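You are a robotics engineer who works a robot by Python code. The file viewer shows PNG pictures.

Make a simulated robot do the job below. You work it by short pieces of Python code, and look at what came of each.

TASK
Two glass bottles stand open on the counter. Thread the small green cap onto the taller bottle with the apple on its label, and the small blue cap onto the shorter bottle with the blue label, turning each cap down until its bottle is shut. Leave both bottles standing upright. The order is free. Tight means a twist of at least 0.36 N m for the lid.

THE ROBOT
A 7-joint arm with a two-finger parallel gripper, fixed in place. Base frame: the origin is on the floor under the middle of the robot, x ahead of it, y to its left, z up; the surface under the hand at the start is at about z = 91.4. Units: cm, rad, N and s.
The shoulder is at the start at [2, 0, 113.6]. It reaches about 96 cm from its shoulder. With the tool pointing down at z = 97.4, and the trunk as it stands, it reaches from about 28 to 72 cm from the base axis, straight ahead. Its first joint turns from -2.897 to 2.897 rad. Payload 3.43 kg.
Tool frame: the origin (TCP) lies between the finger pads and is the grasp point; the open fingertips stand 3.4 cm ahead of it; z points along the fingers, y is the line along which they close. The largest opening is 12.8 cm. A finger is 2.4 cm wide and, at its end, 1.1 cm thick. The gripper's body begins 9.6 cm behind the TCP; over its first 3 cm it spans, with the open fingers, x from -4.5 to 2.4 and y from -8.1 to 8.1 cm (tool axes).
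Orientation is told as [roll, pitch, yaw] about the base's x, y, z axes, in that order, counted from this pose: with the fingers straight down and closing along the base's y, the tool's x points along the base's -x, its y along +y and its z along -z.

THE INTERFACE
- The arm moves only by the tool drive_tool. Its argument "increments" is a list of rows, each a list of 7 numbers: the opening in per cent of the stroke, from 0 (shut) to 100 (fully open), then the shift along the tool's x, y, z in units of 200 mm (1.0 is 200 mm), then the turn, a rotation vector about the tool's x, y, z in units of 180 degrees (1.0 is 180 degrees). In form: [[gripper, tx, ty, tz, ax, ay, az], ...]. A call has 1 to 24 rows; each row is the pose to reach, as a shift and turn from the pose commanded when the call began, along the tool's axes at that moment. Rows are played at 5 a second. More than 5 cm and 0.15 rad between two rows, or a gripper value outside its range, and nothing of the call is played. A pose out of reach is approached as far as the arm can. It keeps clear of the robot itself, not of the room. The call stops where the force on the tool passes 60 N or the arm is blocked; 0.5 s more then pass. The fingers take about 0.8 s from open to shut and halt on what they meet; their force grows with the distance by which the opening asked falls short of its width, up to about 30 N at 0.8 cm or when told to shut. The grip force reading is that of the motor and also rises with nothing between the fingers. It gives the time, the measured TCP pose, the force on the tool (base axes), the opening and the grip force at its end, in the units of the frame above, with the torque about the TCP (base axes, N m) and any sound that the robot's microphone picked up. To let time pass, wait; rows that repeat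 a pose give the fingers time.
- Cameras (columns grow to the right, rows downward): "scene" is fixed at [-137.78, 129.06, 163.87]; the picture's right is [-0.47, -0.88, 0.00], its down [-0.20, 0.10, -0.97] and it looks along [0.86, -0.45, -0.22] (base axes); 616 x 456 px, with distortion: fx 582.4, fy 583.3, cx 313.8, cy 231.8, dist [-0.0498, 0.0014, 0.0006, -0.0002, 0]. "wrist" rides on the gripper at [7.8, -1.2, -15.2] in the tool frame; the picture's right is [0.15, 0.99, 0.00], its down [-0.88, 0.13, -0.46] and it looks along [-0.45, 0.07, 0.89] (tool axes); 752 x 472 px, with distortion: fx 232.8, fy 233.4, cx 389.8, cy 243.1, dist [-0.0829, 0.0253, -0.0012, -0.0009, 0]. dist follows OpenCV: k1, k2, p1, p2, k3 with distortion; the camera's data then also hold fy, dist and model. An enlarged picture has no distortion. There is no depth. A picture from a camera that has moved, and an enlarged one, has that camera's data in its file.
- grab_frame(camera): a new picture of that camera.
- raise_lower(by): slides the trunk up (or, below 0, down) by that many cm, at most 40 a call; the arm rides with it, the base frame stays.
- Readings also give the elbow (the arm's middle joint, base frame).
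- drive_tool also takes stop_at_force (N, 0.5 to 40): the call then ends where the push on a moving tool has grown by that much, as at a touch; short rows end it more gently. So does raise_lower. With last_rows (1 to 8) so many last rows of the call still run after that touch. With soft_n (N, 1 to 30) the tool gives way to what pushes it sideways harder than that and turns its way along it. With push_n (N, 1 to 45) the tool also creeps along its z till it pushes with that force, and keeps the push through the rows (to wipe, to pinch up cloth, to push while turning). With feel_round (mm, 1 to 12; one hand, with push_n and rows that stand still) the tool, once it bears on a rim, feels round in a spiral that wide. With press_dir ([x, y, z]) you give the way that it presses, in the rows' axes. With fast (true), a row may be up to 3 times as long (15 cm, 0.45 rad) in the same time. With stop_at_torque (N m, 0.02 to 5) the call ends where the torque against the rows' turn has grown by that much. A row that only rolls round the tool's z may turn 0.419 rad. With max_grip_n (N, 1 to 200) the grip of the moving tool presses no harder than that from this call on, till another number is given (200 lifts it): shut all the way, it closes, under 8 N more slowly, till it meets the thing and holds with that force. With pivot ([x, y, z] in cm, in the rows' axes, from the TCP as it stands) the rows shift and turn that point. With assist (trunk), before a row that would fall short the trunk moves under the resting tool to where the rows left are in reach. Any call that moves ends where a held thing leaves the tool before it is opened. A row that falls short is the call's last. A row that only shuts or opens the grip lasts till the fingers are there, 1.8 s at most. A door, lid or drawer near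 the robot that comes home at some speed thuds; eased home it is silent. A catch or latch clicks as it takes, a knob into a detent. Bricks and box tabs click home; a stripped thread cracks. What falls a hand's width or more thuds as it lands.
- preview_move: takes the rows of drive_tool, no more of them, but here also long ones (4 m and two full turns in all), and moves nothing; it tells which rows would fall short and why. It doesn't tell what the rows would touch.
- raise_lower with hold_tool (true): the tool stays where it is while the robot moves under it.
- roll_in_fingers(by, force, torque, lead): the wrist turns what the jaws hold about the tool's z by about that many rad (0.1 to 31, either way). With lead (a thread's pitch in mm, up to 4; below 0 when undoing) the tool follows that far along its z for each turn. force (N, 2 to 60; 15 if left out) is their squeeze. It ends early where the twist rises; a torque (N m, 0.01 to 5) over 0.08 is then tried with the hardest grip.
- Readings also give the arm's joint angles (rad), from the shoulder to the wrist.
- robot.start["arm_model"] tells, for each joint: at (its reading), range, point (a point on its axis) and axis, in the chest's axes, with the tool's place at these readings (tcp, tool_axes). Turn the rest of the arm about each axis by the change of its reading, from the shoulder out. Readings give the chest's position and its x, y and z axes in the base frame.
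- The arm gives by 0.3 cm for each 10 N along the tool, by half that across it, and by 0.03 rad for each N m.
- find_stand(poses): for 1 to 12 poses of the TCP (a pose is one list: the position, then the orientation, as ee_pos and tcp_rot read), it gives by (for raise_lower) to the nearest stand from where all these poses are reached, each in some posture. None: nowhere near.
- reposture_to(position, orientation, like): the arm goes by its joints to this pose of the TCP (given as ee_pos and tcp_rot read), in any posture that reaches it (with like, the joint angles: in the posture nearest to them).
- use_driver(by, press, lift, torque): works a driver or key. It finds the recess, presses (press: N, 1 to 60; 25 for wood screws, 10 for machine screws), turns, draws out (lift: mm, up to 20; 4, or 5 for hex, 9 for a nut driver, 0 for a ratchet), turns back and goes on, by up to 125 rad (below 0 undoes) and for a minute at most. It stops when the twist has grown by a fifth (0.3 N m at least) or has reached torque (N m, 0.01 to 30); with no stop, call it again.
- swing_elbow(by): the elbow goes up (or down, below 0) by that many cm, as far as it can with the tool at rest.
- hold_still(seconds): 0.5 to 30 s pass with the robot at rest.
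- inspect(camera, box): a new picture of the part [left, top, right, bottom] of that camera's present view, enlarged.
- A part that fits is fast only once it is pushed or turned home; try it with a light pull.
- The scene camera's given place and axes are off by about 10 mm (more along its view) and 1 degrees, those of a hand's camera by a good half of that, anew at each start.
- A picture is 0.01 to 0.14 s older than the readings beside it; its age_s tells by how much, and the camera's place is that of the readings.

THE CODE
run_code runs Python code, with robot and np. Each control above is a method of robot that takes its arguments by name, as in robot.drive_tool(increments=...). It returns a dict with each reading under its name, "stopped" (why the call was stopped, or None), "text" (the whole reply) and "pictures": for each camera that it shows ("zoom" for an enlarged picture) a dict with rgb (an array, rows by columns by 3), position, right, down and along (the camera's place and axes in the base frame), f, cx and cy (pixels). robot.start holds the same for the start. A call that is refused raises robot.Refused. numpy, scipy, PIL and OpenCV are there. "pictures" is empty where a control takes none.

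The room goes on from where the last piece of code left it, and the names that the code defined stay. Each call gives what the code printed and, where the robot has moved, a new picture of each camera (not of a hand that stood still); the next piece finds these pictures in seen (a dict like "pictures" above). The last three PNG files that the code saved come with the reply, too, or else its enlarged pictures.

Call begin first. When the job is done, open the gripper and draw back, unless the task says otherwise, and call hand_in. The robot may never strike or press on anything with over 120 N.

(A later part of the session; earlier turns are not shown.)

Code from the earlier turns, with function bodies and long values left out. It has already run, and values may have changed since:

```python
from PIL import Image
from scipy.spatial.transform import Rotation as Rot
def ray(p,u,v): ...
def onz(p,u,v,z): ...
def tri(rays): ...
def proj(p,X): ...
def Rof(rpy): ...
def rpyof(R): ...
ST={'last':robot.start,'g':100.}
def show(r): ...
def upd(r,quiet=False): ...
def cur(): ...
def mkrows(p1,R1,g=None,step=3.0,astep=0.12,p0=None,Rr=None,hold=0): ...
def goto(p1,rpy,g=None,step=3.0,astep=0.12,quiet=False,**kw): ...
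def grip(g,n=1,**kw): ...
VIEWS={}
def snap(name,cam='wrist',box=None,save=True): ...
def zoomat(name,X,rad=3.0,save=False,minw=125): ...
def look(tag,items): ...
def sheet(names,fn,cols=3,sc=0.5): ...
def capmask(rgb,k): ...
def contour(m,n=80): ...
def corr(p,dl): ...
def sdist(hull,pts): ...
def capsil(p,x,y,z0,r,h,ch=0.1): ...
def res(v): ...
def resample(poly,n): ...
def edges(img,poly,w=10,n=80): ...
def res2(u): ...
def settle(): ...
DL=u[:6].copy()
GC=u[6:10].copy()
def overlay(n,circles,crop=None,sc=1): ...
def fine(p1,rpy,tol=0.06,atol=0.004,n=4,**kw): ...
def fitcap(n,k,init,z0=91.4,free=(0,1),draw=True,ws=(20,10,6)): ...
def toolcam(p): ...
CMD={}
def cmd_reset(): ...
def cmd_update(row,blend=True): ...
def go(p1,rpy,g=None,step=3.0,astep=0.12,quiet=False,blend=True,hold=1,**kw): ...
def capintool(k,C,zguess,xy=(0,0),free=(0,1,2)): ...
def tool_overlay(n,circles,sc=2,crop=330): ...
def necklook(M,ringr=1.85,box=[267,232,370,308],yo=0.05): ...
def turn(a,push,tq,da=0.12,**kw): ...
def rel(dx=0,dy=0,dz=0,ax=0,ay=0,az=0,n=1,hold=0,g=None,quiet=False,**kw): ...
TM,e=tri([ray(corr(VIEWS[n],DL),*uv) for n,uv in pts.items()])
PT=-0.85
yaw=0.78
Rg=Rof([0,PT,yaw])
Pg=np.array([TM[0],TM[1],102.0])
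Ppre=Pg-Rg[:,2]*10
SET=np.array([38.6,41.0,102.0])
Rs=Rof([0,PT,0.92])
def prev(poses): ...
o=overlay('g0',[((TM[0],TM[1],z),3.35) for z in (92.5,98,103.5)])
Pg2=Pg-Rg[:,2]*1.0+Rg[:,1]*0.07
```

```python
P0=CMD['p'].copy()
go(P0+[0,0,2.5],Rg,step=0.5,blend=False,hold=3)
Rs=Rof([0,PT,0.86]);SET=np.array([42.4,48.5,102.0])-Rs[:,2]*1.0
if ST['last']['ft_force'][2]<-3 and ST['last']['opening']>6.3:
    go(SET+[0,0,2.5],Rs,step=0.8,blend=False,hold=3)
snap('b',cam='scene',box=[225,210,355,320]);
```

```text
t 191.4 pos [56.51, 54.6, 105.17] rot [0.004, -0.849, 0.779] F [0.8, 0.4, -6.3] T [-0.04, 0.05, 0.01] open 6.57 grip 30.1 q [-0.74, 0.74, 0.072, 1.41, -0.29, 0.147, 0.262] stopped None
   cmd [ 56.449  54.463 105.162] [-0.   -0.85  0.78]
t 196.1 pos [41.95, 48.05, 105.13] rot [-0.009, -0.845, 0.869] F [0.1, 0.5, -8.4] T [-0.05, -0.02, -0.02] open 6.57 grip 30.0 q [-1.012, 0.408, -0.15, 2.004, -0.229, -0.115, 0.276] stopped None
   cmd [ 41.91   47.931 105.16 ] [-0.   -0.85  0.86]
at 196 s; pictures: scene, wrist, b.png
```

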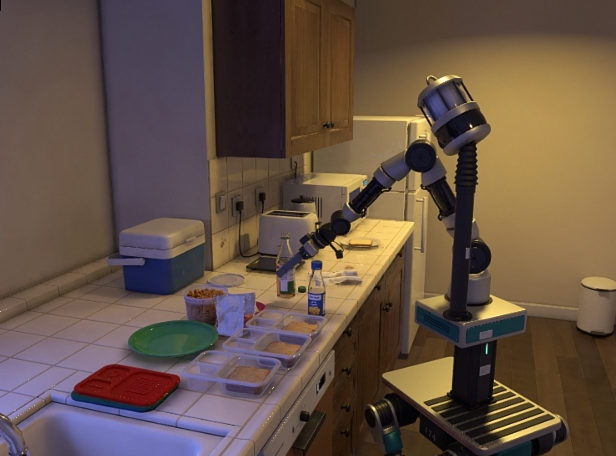

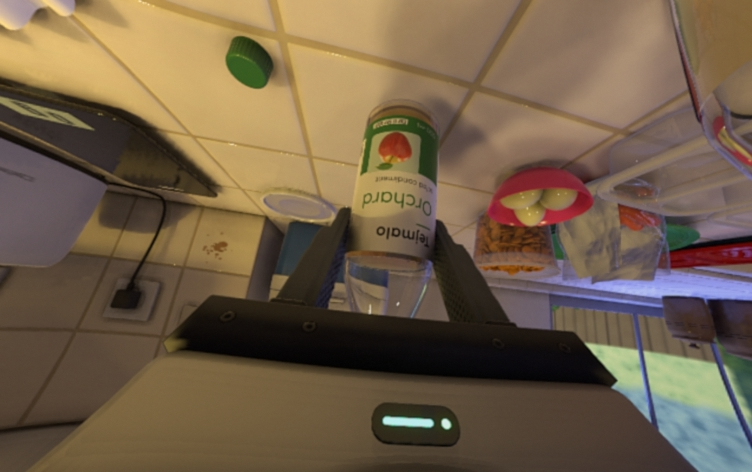

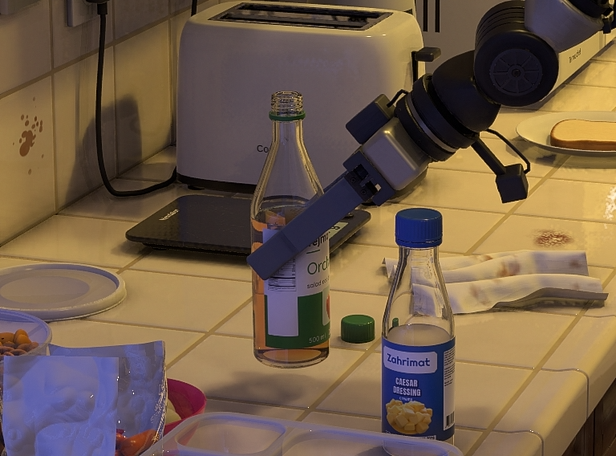

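```python
go(SET+[0,0,0.6],Rs,step=0.5,blend=False,hold=2)
keep=dict(CMD)
r=go(SET+[0,0,-0.5],Rs,step=0.1,blend=False,stop_at_force=7)
r=rel(n=3)
```

```text
t 197.4 pos [41.88, 47.92, 103.33] rot [-0.01, -0.847, 0.87] F [0.4, 0.4, -7.6] T [-0.02, 0.0, 0.02] open 6.57 grip 29.7 q [-1.026, 0.443, -0.168, 2.016, -0.215, -0.162, 0.269] stopped None
   cmd [ 41.91   47.931 103.26 ] [-0.   -0.85  0.86]
time: 200.0
ee_pos: [41.78, 47.83, 102.57]
tcp_rot: [-0.002, -0.856, 0.861]
ft_force: [0.5, 1.4, -4.2]
torque: [0.1, 0.01, -0.06]
opening: 6.57
grip_force: 29.7
joint angles: [-1.03, 0.457, -0.173, 2.026, -0.206, -0.195, 0.267]
elbow: [12.46, 15.91, 144.29]
joints allow a turn about the tool's z of: [5.411, -4.712]
trunk travel left (down, up): [-20.0, 12.4]
chest position: [-0.08, 0.02, 113.7]
chest axes: [[1.0, 0.0, -0.0002], [0.0, 1.0, -0.0003], [0.0002, 0.0003, 1.0]]
stopped in row 10: the force on the tool changed by as much as was asked; the commanded pose now lies on the row's line, as far along as the tool got
t 200.0 pos [41.78, 47.83, 102.57] rot [-0.002, -0.856, 0.861] F [0.5, 1.4, -4.2] T [0.1, 0.01, -0.06] open 6.57 grip 29.7 q [-1.03, 0.457, -0.173, 2.026, -0.206, -0.195, 0.267] stopped stopped in row 10: the force on the tool changed by as much as was asked; the commanded pose now lies on the row's line, as far along as the tool got
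   cmd [ 41.78  47.83 102.57] [-0.002 -0.856  0.861]
t 200.7 pos [41.79, 47.85, 102.58] rot [-0.003, -0.854, 0.864] F [-0.4, 0.4, -6.4] T [0.03, 0.05, 0.0] open 6.57 grip 29.8 q [-1.028, 0.457, -0.171, 2.025, -0.208, -0.192, 0.267] stopped None
at 201 s; pictures: scene, wrist
```

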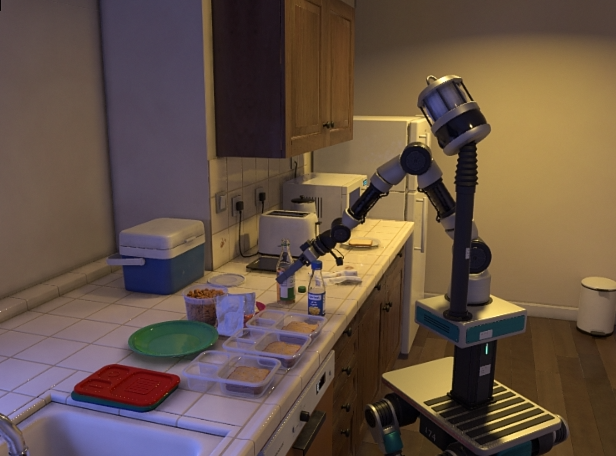

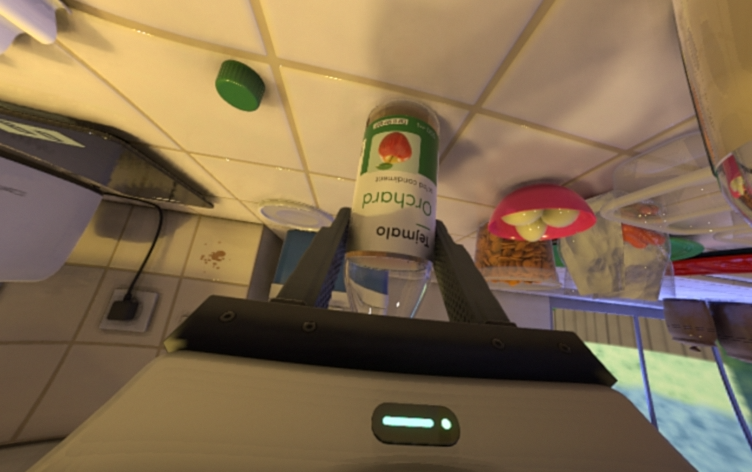

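```python
go(CMD['p']+[0,0,-0.15],CMD['R'],blend=False,hold=3)
for g in (48,52,56,62): rel(g=g,n=1)
rel(g=90,n=2)
go(CMD['p']-Rs[:,2]*3.5,Rs,step=1.0,stop_at_force=5)
go(CMD['p']+[-1,-1.5,16],Rs,step=2.0)
snap('b',cam='scene',box=[225,210,355,320]);
```

```text
t 201.6 pos [41.79, 47.85, 102.58] rot [-0.001, -0.854, 0.864] F [-0.6, -1.3, -1.5] T [-0.02, 0.07, 0.02] open 6.57 grip 29.5 q [-1.026, 0.457, -0.169, 2.023, -0.209, -0.192, 0.267] stopped None
   cmd [ 41.78  47.83 102.42] [-0.002 -0.856  0.861]
t 203.1 pos [41.76, 47.78, 102.58] rot [-0.003, -0.856, 0.863] F [-0.6, 0.5, -5.6] T [0.04, 0.01, 0.01] open 6.58 grip 15.1 q [-1.026, 0.456, -0.171, 2.026, -0.208, -0.192, 0.267] stopped None
t 203.8 pos [41.93, 47.94, 102.59] rot [-0.001, -0.856, 0.862] F [0.2, 0.2, -1.0] T [0.02, -0.06, 0.0] open 6.66 grip 0.1 q [-1.026, 0.456, -0.171, 2.028, -0.208, -0.197, 0.267] stopped None
t 204.4 pos [41.92, 47.94, 102.58] rot [-0.001, -0.856, 0.862] F [-0.3, -0.4, 0.3] T [0.03, -0.01, -0.02] open 7.11 grip 0.1 q [-1.026, 0.456, -0.171, 2.028, -0.208, -0.197, 0.267] stopped None
t 205.1 pos [41.92, 47.94, 102.58] rot [-0.001, -0.856, 0.862] F [0.7, 0.1, 0.0] T [0.01, 0.01, 0.0] open 7.96 grip 0.1 q [-1.026, 0.456, -0.171, 2.028, -0.208, -0.197, 0.267] stopped None
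t 205.8 pos [41.93, 47.94, 102.58] rot [-0.001, -0.856, 0.862] F [1.4, 0.4, 0.5] T [-0.01, 0.01, 0.0] open 11.53 grip 0.1 q [-1.026, 0.456, -0.171, 2.028, -0.208, -0.197, 0.267] stopped None
t 207.8 pos [40.17, 46.03, 104.93] rot [-0.004, -0.849, 0.864] F [-0.7, 0.1, -0.2] T [0.01, 0.04, -0.03] open 11.53 grip 0.0 q [-1.045, 0.363, -0.183, 2.094, -0.201, -0.161, 0.253] stopped None
   cmd [ 40.117  45.934 104.83 ] [-0.002 -0.85   0.862]
t 210.2 pos [39.07, 44.58, 120.88] rot [-0.004, -0.849, 0.864] F [-0.1, 0.4, 0.9] T [0.01, 0.01, 0.05] open 11.53 grip 0.0 q [-0.773, 0.07, 0.119, 1.95, -0.108, 0.278, 0.115] stopped None
   cmd [ 39.101  44.482 120.847] [-0.001 -0.85   0.861]
at 210 s; pictures: scene, wrist, b.png
```

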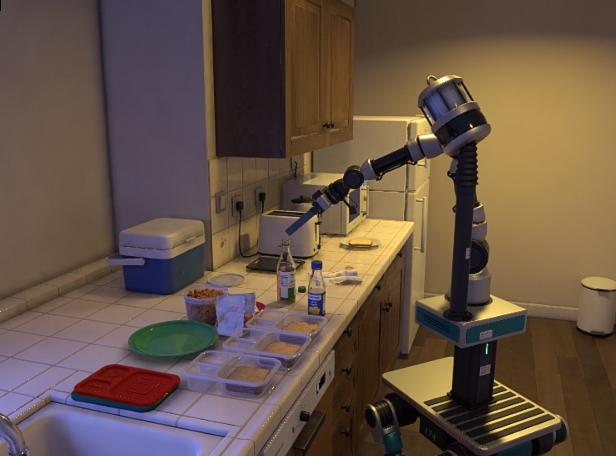

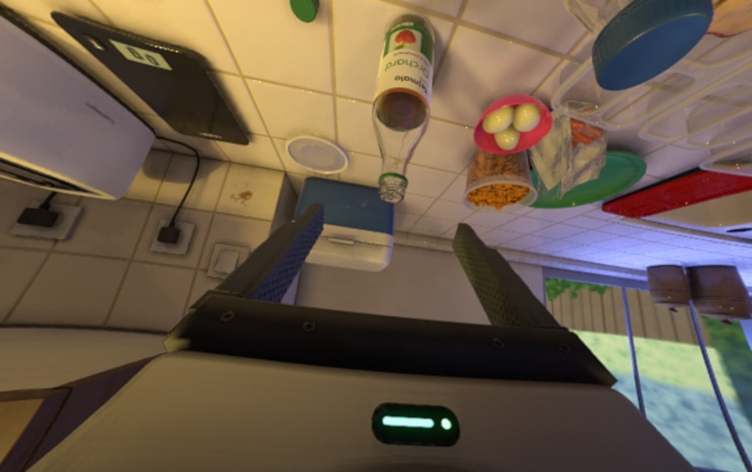

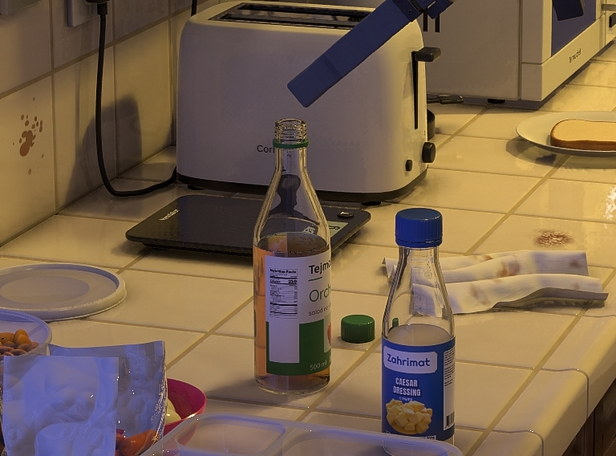

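```python
keep=dict(CMD)
r=upd(robot.raise_lower(by=7));cmd_reset()
TM2=np.array([42.45,48.55,114.6])
go([42.45,48.55,124],[0,0,0.86],g=100,quiet=True)
go([42.45,48.55,121],[0,0,-0.8],quiet=True);settle();zoomat('e0',TM2)
go([42.45,48.55,121],[0,0,0.8],quiet=True);settle();zoomat('e1',TM2)
go([42.45,48.55,121],[0,0,2.4],quiet=True);settle();zoomat('e2',TM2)
go([42.45,48.55,121],[0,0,3.9]);settle();zoomat('e3',TM2)
sheet(['e0','e1','e2','e3'],'s.png',cols=2,sc=1)
```

```text
t 211.6 pos [39.0, 44.53, 127.7] rot [-0.002, -0.846, 0.863] F [0.7, -0.4, 1.3] T [-0.02, 0.02, -0.03] open 11.53 grip 0.1 q [-0.698, 0.072, 0.197, 1.951, -0.131, 0.276, 0.136] stopped None
t 228.4 pos [42.47, 48.59, 120.99] rot [0.003, 0.001, -2.384] F [0.4, -0.1, -0.3] T [-0.01, 0.01, -0.04] open 12.83 grip 0.0 q [-0.604, 0.864, 0.7, 0.808, -0.513, 1.599, -2.812] stopped None
   cmd [ 42.453  48.557 120.998] [ 0.001  0.    -2.383]
at 229 s; pictures: scene, wrist, s.png
```

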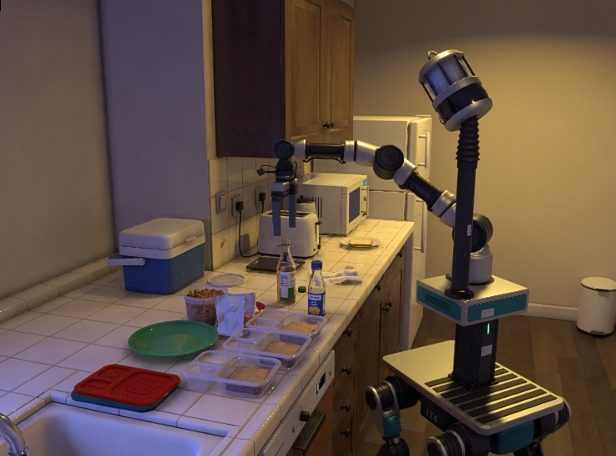

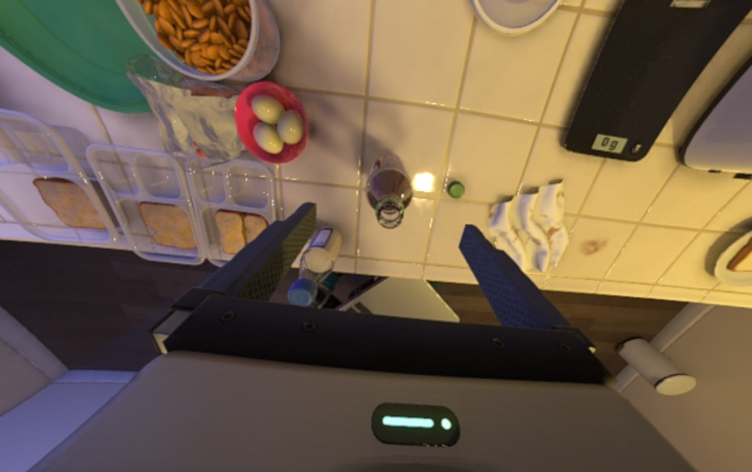

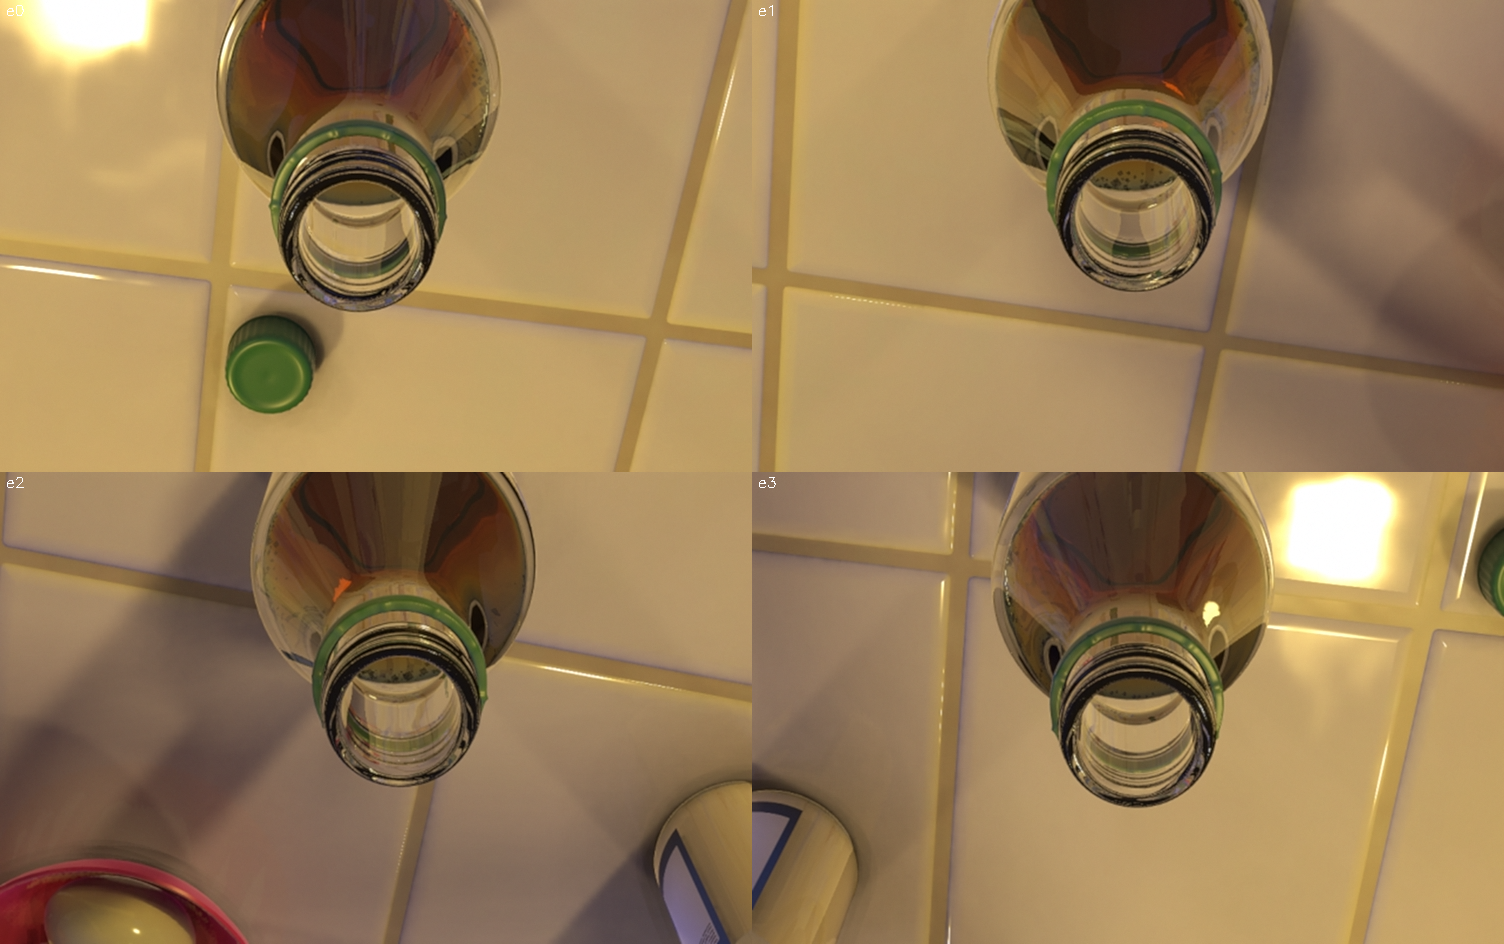

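```python
pts={'e0':(358,240),'e1':(383,220),'e2':(402,244),'e3':(387,264)}
TM2,e=tri([ray(corr(VIEWS[n],DL),*uv) for n,uv in pts.items()]);print(TM2,e)
nm=[overlay(n,[(TM2,1.28),(TM2-[0,0,1.9],1.55)],crop=200,sc=1.6) for n in pts]
sheet(nm,'s.png',cols=4,sc=1)
YG=2.1
go([44,46,122],[0,0,YG],g=45,quiet=True)
go([GC[0],GC[1],122],[0,0,YG],quiet=True)
go([GC[0],GC[1],108],[0,0,YG],step=2)
go([GC[0],GC[1],99],[0,0,YG],step=1.5,stop_at_force=5)
u=capintool('G',GC,91.4-99)
snap('b',cam='scene',box=[235,200,365,310]);
```

```text
[ 42.236  48.223 114.885] [0.04361296380170093, 0.062288009446391145, 0.03097637274954858, 0.13102758019279026]
t 235.7 pos [50.49, 38.09, 108.14] rot [-0.003, -0.001, 2.1] F [-0.1, 0.2, 0.0] T [-0.03, 0.0, 0.0] open 5.77 grip 0.1 q [-0.461, 0.81, 0.37, 1.189, -0.286, 1.19, -1.271] stopped None
   cmd [ 50.554  37.981 108.023] [-0.001 -0.     2.1  ]
t 239.7 pos [50.52, 37.87, 99.1] rot [-0.003, -0.001, 2.1] F [0.4, 0.3, -0.8] T [0.02, 0.0, -0.01] open 5.77 grip 0.1 q [-0.466, 0.92, 0.342, 1.264, -0.321, 1.009, -1.246] stopped None
   cmd [50.559 37.944 99.017] [-0.001 -0.     2.1  ]
   cap in tool [-0.077 -0.162 -7.469  1.507  1.864] 0.52
at 240 s; pictures: scene, wrist, s.png, fit.png, b.png
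```

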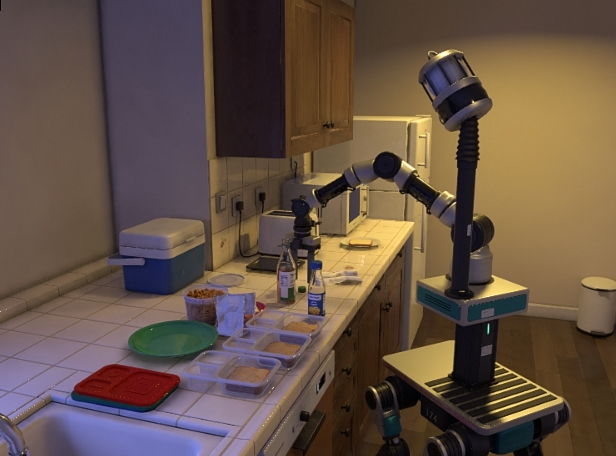

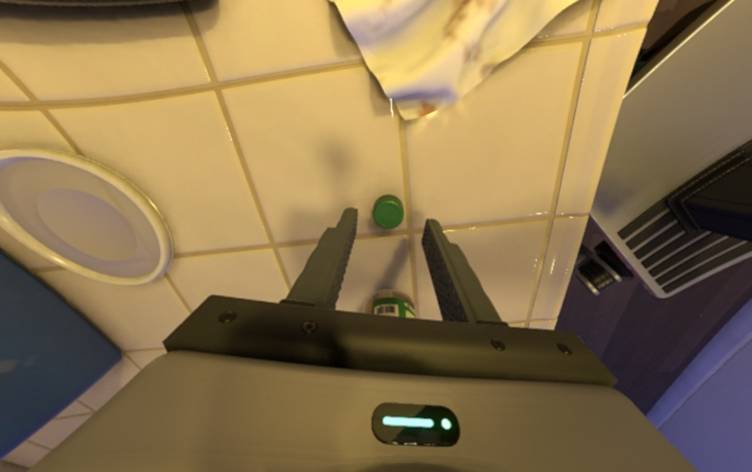

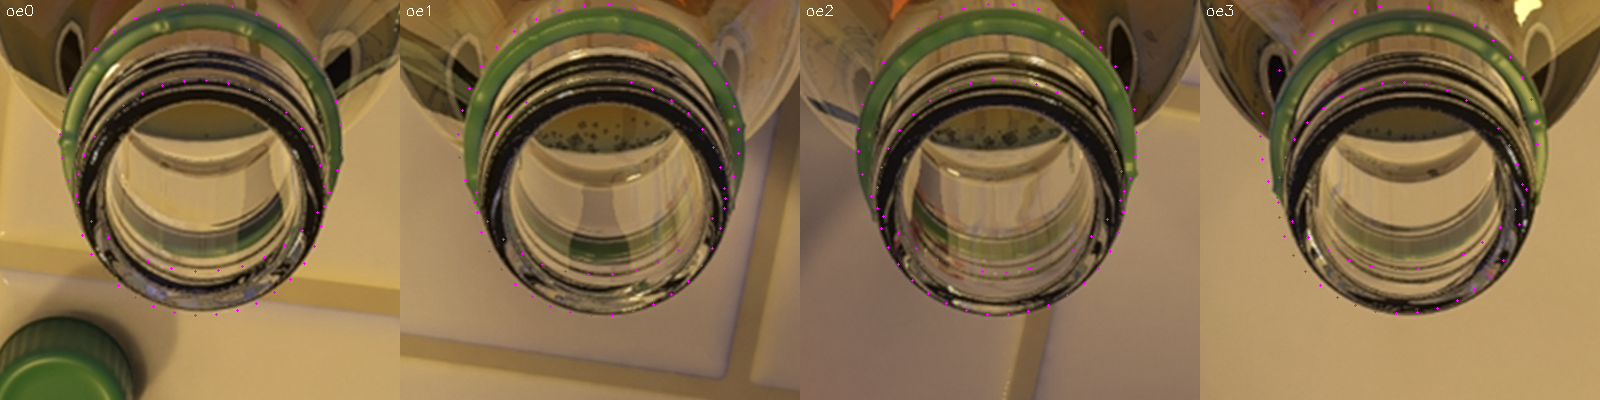

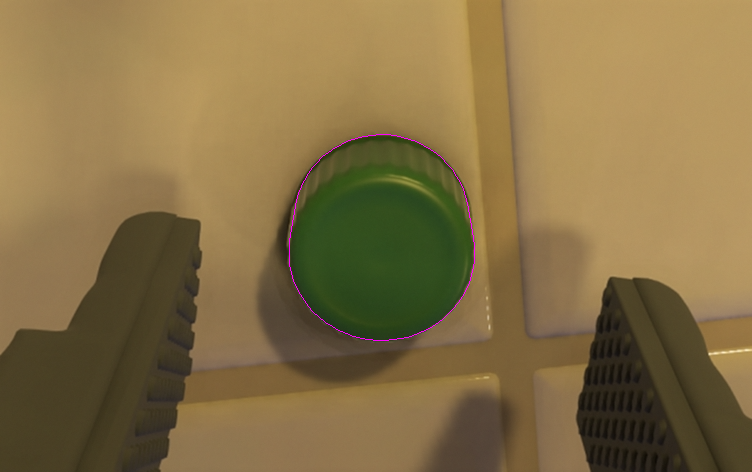

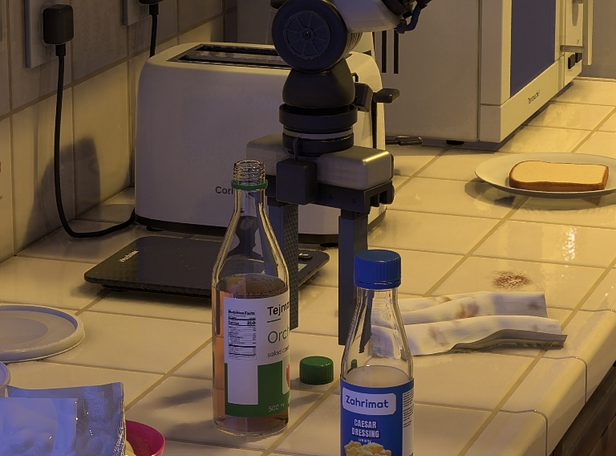

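```python
def corrxy(u,yaw,z,yo=0.04):
    T=CMD['p']+Rot.from_euler('z',yaw).apply([u[0],u[1]-yo,0]);T[2]=z;return T
go(corrxy(u,YG,96.2),[0,0,YG],step=1.0,blend=False,stop_at_force=5)
u=capintool('G',GC,91.4-96.2)
go(corrxy(u,YG,95.15),[0,0,YG],step=0.5,blend=False,stop_at_force=5)
u=capintool('G',GC,-3.75)
if np.hypot(u[0],u[1]-0.04)>0.06:
    go(corrxy(u,YG,95.15),[0,0,YG],blend=False)
    u=capintool('G',GC,-3.75)
```

```text
t 241.4 pos [50.69, 37.93, 96.18] rot [-0.003, -0.001, 2.1] F [-0.1, -0.3, 0.3] T [0.02, 0.01, -0.02] open 5.77 grip 0.0 q [-0.471, 0.969, 0.332, 1.255, -0.332, 0.969, -1.243] stopped None
   cmd [50.772 37.98  96.2  ] [0.  0.  2.1]
   cap in tool [ 0.042  0.092 -4.646  1.507  1.864] 0.56
t 242.6 pos [50.78, 38.03, 95.27] rot [-0.003, -0.001, 2.1] F [0.8, 0.5, -0.2] T [-0.01, -0.05, -0.01] open 5.77 grip 0.0 q [-0.475, 0.983, 0.328, 1.255, -0.335, 0.953, -1.239] stopped None
   cmd [50.706 37.99  95.15 ] [0.  0.  2.1]
   cap in tool [ 0.024  0.062 -3.775  1.507  1.864] 0.56
at 243 s; pictures: scene, wrist, fit.png
```

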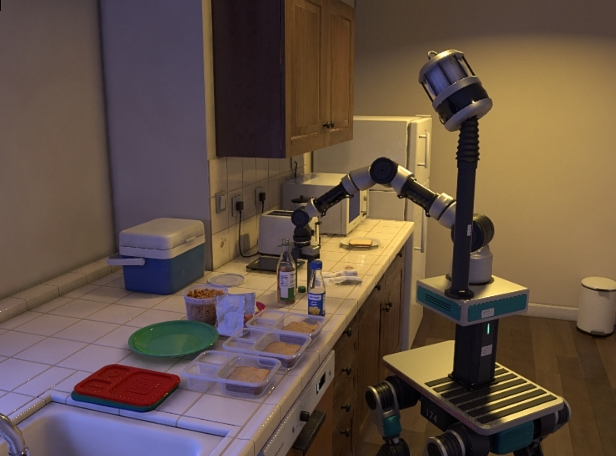

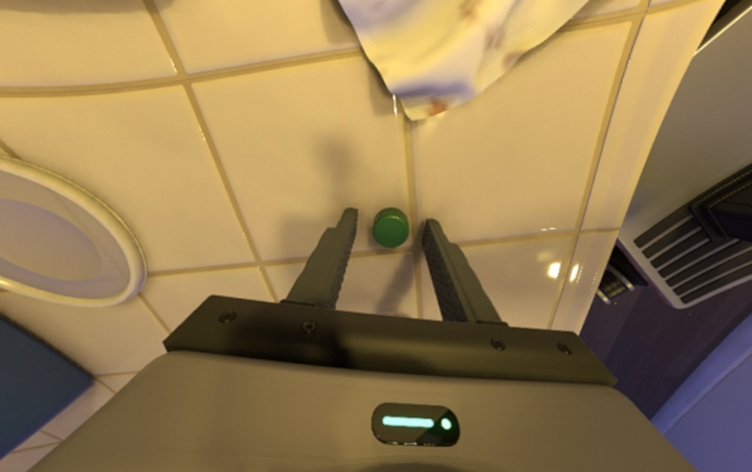

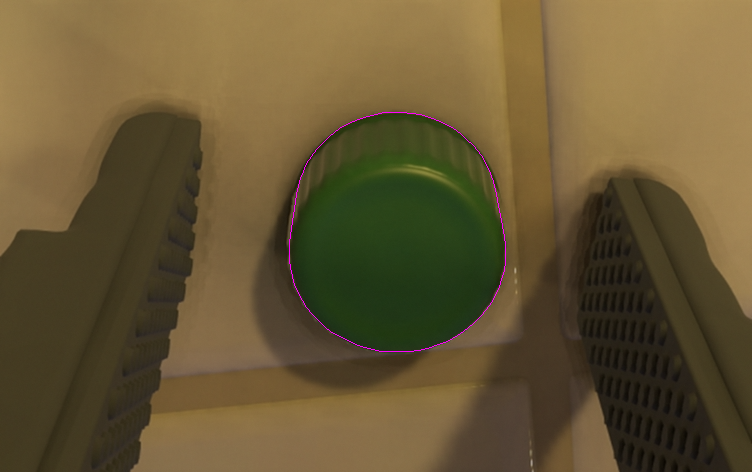

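```python
rel(g=28,n=2);rel(g=0,n=3)
go(CMD['p']+[0,0,3],[0,0,YG],step=1.0)
u=capintool('G',GC,-3.75);UG=u.copy()
if abs(ST['last']['opening']-3.0)<0.3:
    go([CMD['p'][0],CMD['p'][1],122],[0,0,YG],step=2.5,quiet=True)
    go([TM2[0],TM2[1],122],[0,0,YG],quiet=True)
    YT=3.85
    go([TM2[0],TM2[1],122],[0,0,YT])
    go([TM2[0],TM2[1],120.6],[0,0,YT])
    go([TM2[0],TM2[1],119.6],[0,0,YT]);settle()
    zoomat('h0',TM2,save=False)
    dz=TM2[2]-CMD['p'][2]
    o=tool_overlay('h0',[((UG[0],UG[1],dz),1.28),((UG[0],UG[1],dz-1.8),1.55)])
    Image.fromarray(VIEWS[o]['rgb']).save('a.png')
    snap('b',cam='scene',box=[235,212,338,288]);
```

```text
t 243.4 pos [50.79, 38.02, 95.27] rot [-0.003, -0.001, 2.1] F [-0.4, 0.4, -0.5] T [-0.02, -0.02, 0.02] open 3.59 grip 0.0 q [-0.473, 0.983, 0.328, 1.255, -0.337, 0.953, -1.239] stopped None
t 244.4 pos [50.79, 38.02, 95.27] rot [-0.003, -0.001, 2.1] F [0.1, -0.7, -0.6] T [-0.03, 0.01, 0.02] open 3.06 grip 29.4 q [-0.473, 0.983, 0.328, 1.255, -0.337, 0.953, -1.239] stopped None
t 245.7 pos [50.66, 37.91, 98.09] rot [-0.003, -0.001, 2.1] F [-0.8, 0.6, -0.6] T [-0.02, 0.02, -0.02] open 3.06 grip 30.0 q [-0.468, 0.939, 0.34, 1.253, -0.326, 1.0, -1.246] stopped None
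   cmd [50.699 37.977 98.14 ] [-0.001 -0.     2.1  ]
   cap in tool [ 0.045  0.05  -3.776  1.507  1.864] 0.86
t 253.2 pos [42.24, 48.24, 121.98] rot [0.004, -0.001, -2.433] F [-0.3, -0.1, 0.1] T [0.03, 0.02, 0.0] open 3.06 grip 30.0 q [-0.614, 0.848, 0.679, 0.792, -0.494, 1.621, -2.772] stopped None
   cmd [ 42.236  48.226 121.997] [ 0.001 -0.    -2.433]
t 253.8 pos [42.29, 48.22, 120.62] rot [0.004, -0.001, -2.435] F [-0.4, 1.2, 0.9] T [-0.02, 0.0, -0.01] open 3.06 grip 29.9 q [-0.599, 0.848, 0.679, 0.843, -0.492, 1.58, -2.763] stopped None
   cmd [ 42.245  48.223 120.603] [ 0.001 -0.    -2.433]
t 254.7 pos [42.24, 48.23, 119.65] rot [0.004, -0.001, -2.433] F [0.2, 0.6, -0.8] T [0.02, -0.01, 0.01] open 3.06 grip 30.0 q [-0.592, 0.846, 0.677, 0.876, -0.492, 1.55, -2.754] stopped None
   cmd [ 42.236  48.224 119.608] [ 0.001 -0.    -2.433]
at 255 s; pictures: scene, wrist, fit.png, a.png, b.png
```

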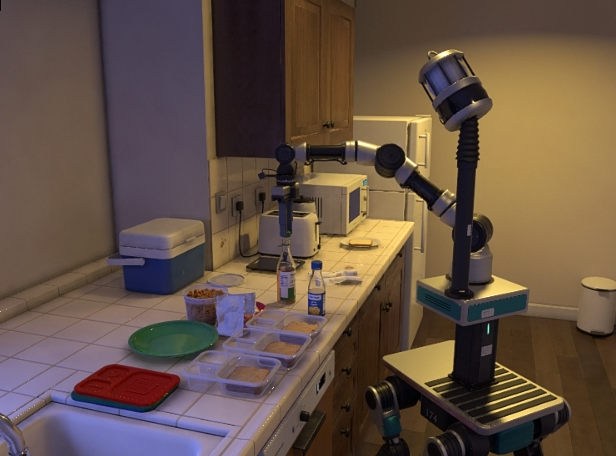

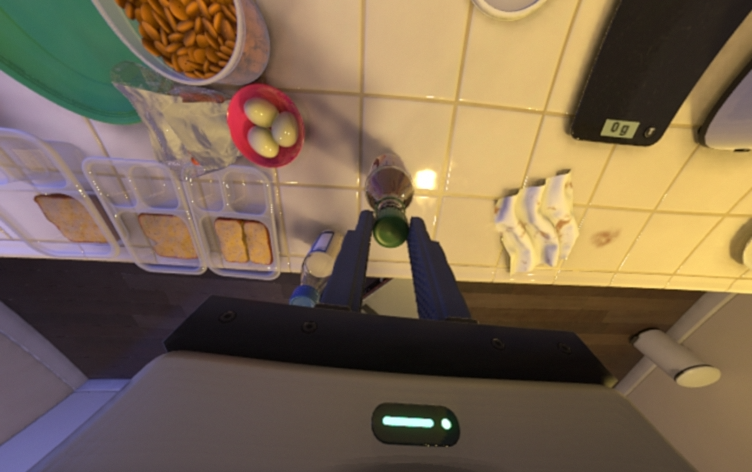

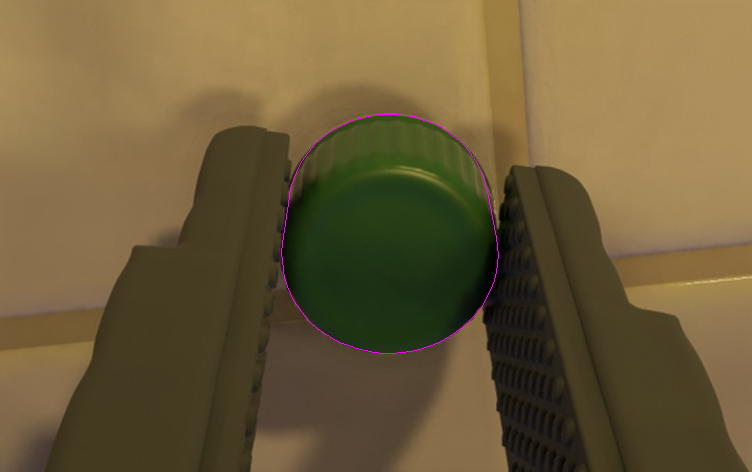

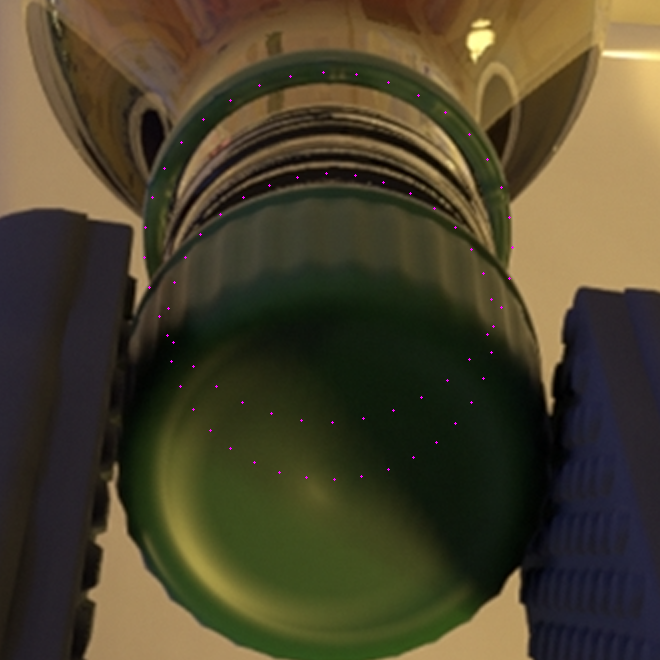

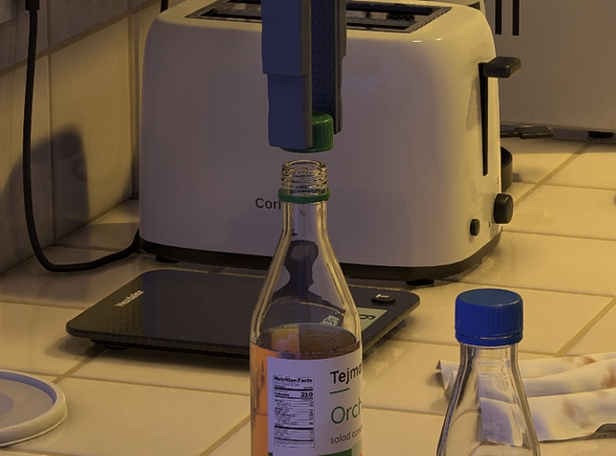

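```python
go(corrxy([-0.17,0.0],YT,119.1,yo=0),[0,0,YT],step=0.3,blend=False,hold=2)
def hover():
    zoomat('h0',TM2,save=False)
    dz=TM2[2]-CMD['p'][2]
    o=tool_overlay('h0',[((UG[0],UG[1],dz),1.28),((UG[0],UG[1],dz-1.8),1.55)])
    Image.fromarray(VIEWS[o]['rgb']).save('a.png')
    snap('b',cam='scene',box=[235,212,338,288]);
hover()
```

```text
t 256.0 pos [42.32, 48.31, 119.06] rot [0.004, -0.001, -2.433] F [-0.1, -0.9, 0.1] T [0.01, 0.01, 0.01] open 3.06 grip 30.2 q [-0.592, 0.852, 0.677, 0.881, -0.494, 1.539, -2.754] stopped None
   cmd [ 42.365  48.335 119.1  ] [ 0.     0.    -2.433]
at 256 s; pictures: scene, wrist, a.png, b.png
```

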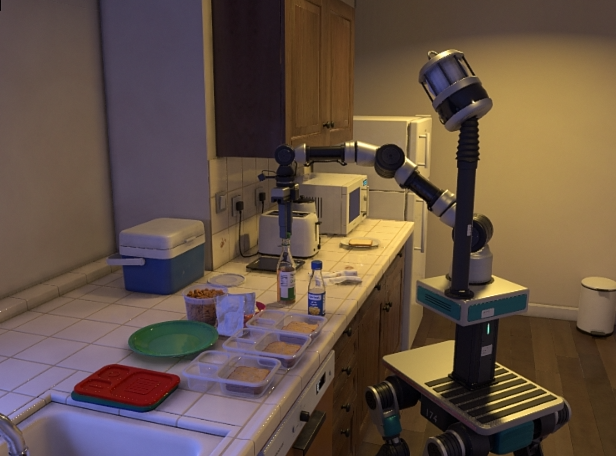

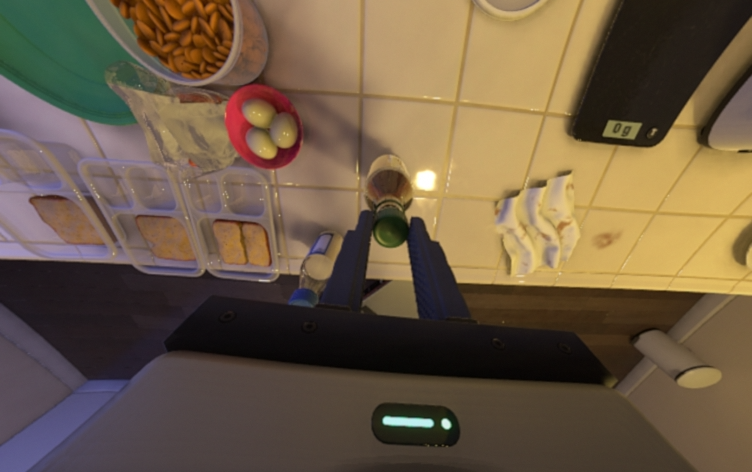

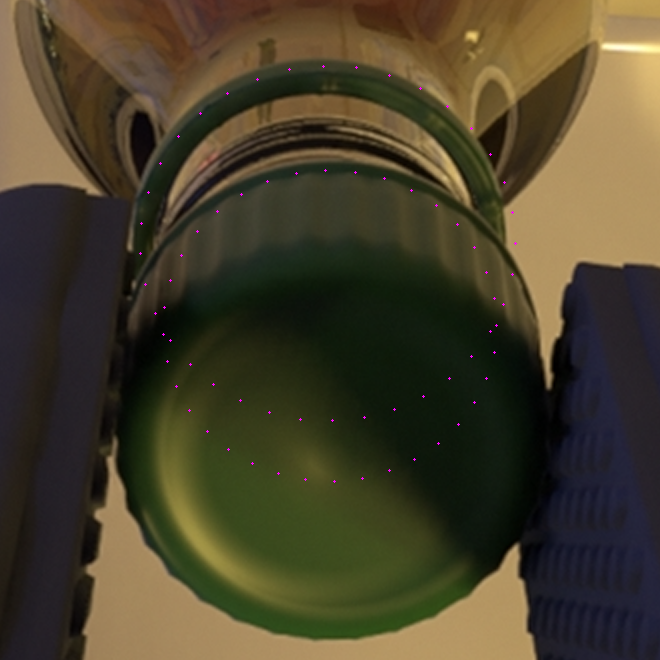

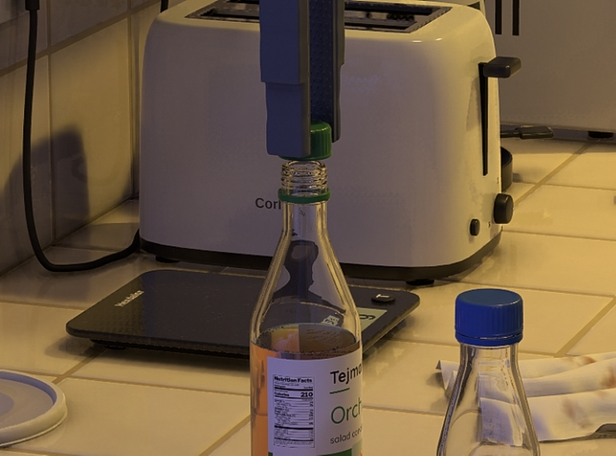

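```python
go(corrxy([-0.04,-0.05],YT,118.9,yo=0),[0,0,YT],step=0.3,blend=False,hold=2)
r=go(corrxy([0,0],YT,116.9,yo=0),[0,0,YT],step=0.1,blend=False,stop_at_force=3)
def neck2():
    p,R=cur();zoomat('a',p+[0,0,-3.8],save=True);snap('b',cam='scene',box=[228,225,343,311])
neck2()
```

```text
t 256.8 pos [42.41, 48.3, 118.96] rot [0.004, -0.001, -2.433] F [0.5, 0.3, -0.2] T [-0.01, -0.01, 0.01] open 3.06 grip 29.8 q [-0.59, 0.852, 0.675, 0.887, -0.494, 1.536, -2.752] stopped None
   cmd [ 42.363  48.399 118.9  ] [ 0.     0.    -2.433]
time: 260.8
ee_pos: [42.33, 48.58, 117.44]
tcp_rot: [0.004, -0.001, -2.433]
ft_force: [0.5, 0.0, -0.1]
torque: [0.01, 0.01, 0.0]
opening: 3.06
grip_force: 30.1
joint angles: [-0.585, 0.86, 0.674, 0.918, -0.497, 1.499, -2.744]
elbow: [24.89, 18.28, 142.07]
joints allow a turn about the tool's z of: [6.109, -0.349]
trunk travel left (down, up): [-27.0, 5.4]
chest position: [-0.06, 0.01, 120.49]
chest axes: [[1.0, 0.0, 0.0], [0.0, 1.0, 0.0001], [0.0, -0.0001, 1.0]]
stopped in row 17: the force on the tool changed by as much as was asked; the commanded pose now lies on the row's line, as far along as the tool got
t 260.8 pos [42.33, 48.58, 117.44] rot [0.004, -0.001, -2.433] F [0.5, 0.0, -0.1] T [0.01, 0.01, 0.0] open 3.06 grip 30.1 q [-0.585, 0.86, 0.674, 0.918, -0.497, 1.499, -2.744] stopped stopped in row 17: the force on the tool changed by as much as was asked; the commanded pose now lies on the row's line, as far along as the tool got
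   cmd [ 42.33  48.58 117.44] [ 0.004 -0.001 -2.433]
at 261 s; pictures: scene, wrist, a.png, b.png
```

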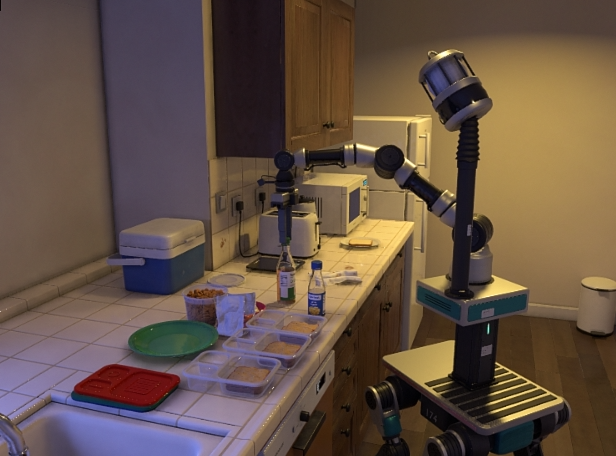

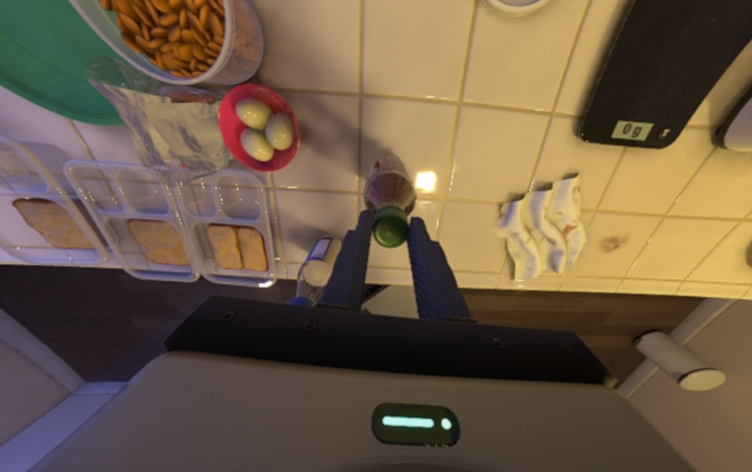

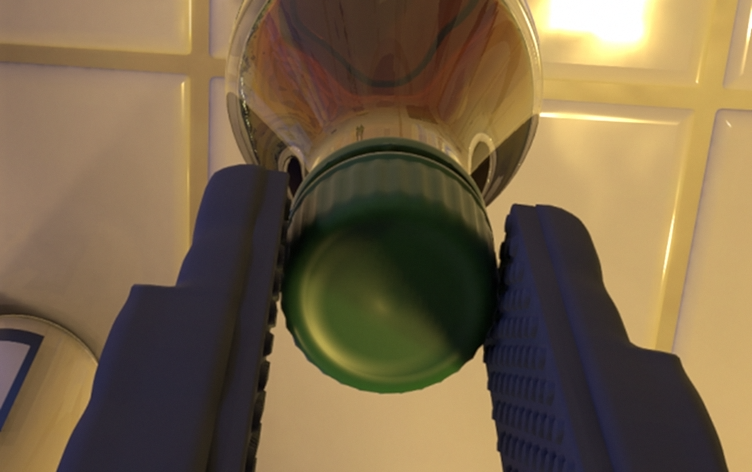

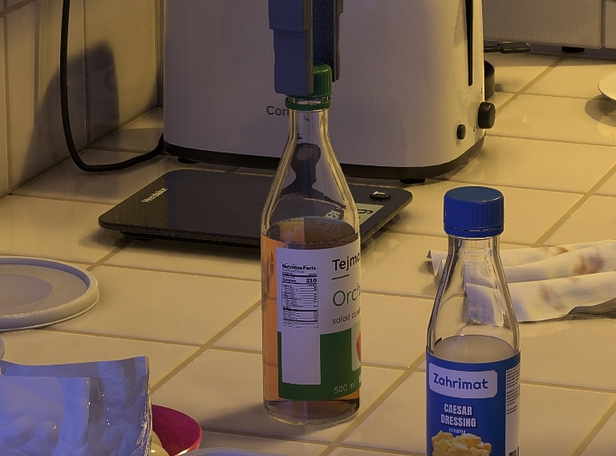

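```python
rel(n=4,push_n=10)
r=turn(1.5,10,0.2)
if not r['stopped'] and r['torque'][2]<0.12:
    r=turn(1.8,18,0.2)
neck2()
```

```text
t 261.9 pos [42.29, 48.59, 117.44] rot [0.004, 0.0, -2.435] F [0.1, -1.3, 10.0] T [-0.22, -0.07, 0.04] open 3.06 grip 30.5 q [-0.586, 0.862, 0.674, 0.918, -0.497, 1.497, -2.742] stopped None
time: 265.0
ee_pos: [42.29, 48.51, 117.28]
tcp_rot: [0.002, 0.003, 2.354]
ft_force: [0.8, -2.2, 9.1]
torque: [-0.24, -0.14, 0.05]
opening: 3.06
grip_force: 30.7
joint angles: [-0.695, 0.813, 0.405, 0.92, -0.293, 1.459, -1.337]
elbow: [22.68, 19.11, 142.92]
joints allow a turn about the tool's z of: [4.712, -1.745]
trunk travel left (down, up): [-27.0, 5.4]
chest position: [0.08, -0.05, 120.57]
chest axes: [[1.0, 0.0, 0.0003], [0.0, 1.0, 0.0007], [-0.0003, -0.0007, 1.0]]
time: 268.9
ee_pos: [42.26, 48.4, 117.32]
tcp_rot: [-0.008, -0.008, 0.551]
ft_force: [-1.1, -3.2, 16.2]
torque: [-0.27, -0.06, 0.02]
opening: 3.06
grip_force: 30.2
joint angles: [-0.846, 0.778, 0.07, 0.939, -0.059, 1.422, 0.353]
elbow: [20.25, 21.14, 143.74]
joints allow a turn about the tool's z of: [2.967, -3.665]
trunk travel left (down, up): [-27.0, 5.4]
chest position: [0.04, -0.08, 120.57]
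chest axes: [[1.0, 0.0, 0.0008], [0.0, 1.0, 0.0011], [-0.0008, -0.0011, 1.0]]
at 269 s; pictures: scene, wrist, a.png, b.png
```

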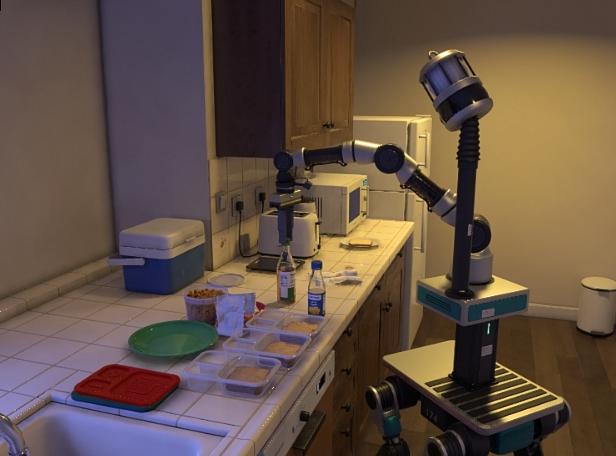

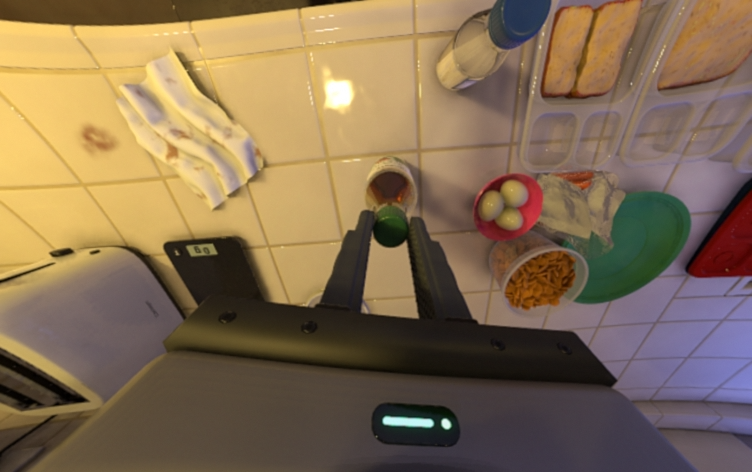

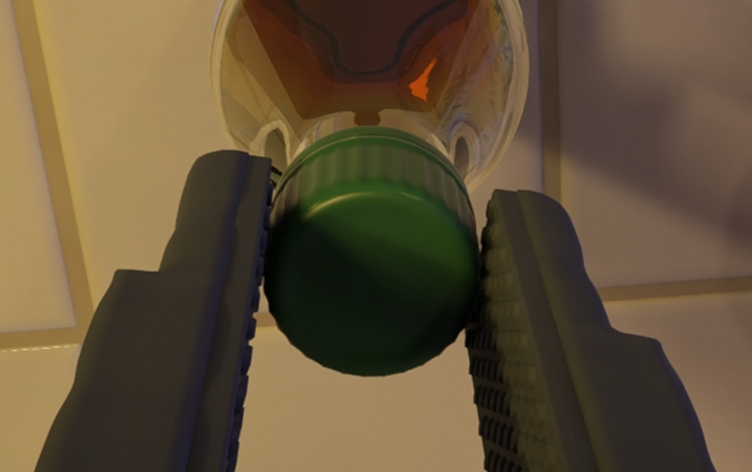

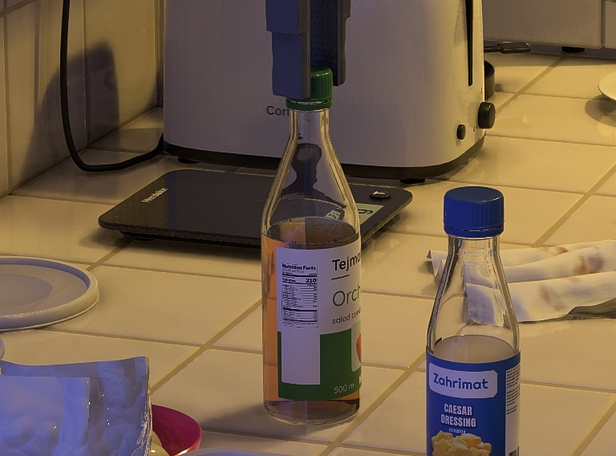

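```python
def shiftw(dw,**kw):
    d=cur()[1].T@np.array(dw,float);return rel(dx=d[0],dy=d[1],dz=d[2],**kw)
shiftw([-0.03,-0.07,0],n=1,hold=5,push_n=28)
r=turn(2.0,28,0.22,da=0.09)
neck2()
```

```text
t 270.2 pos [42.26, 48.41, 117.25] rot [-0.001, -0.015, 0.549] F [-0.1, -2.3, 27.9] T [-0.26, 0.02, 0.04] open 3.06 grip 30.0 q [-0.845, 0.773, 0.07, 0.951, -0.056, 1.408, 0.356] stopped None
time: 273.7
ee_pos: [42.31, 48.47, 116.99]
tcp_rot: [0.007, -0.008, -0.57]
ft_force: [-0.5, -1.4, 0.9]
torque: [-0.03, 0.01, -0.04]
opening: 3.06
grip_force: 29.8
joint angles: [-0.946, 0.777, -0.14, 0.948, 0.091, 1.415, 1.405]
elbow: [18.51, 22.36, 143.95]
joints allow a turn about the tool's z of: [1.745, -4.712]
trunk travel left (down, up): [-27.0, 5.4]
chest position: [0.02, 0.01, 120.56]
chest axes: [[1.0, 0.0, 0.0002], [0.0, 1.0, 0.0003], [-0.0002, -0.0003, 1.0]]
stopped in row 15: the torque grew by the amount asked; the commanded pose is now the measured one
at 274 s; pictures: scene, wrist, a.png, b.png
```

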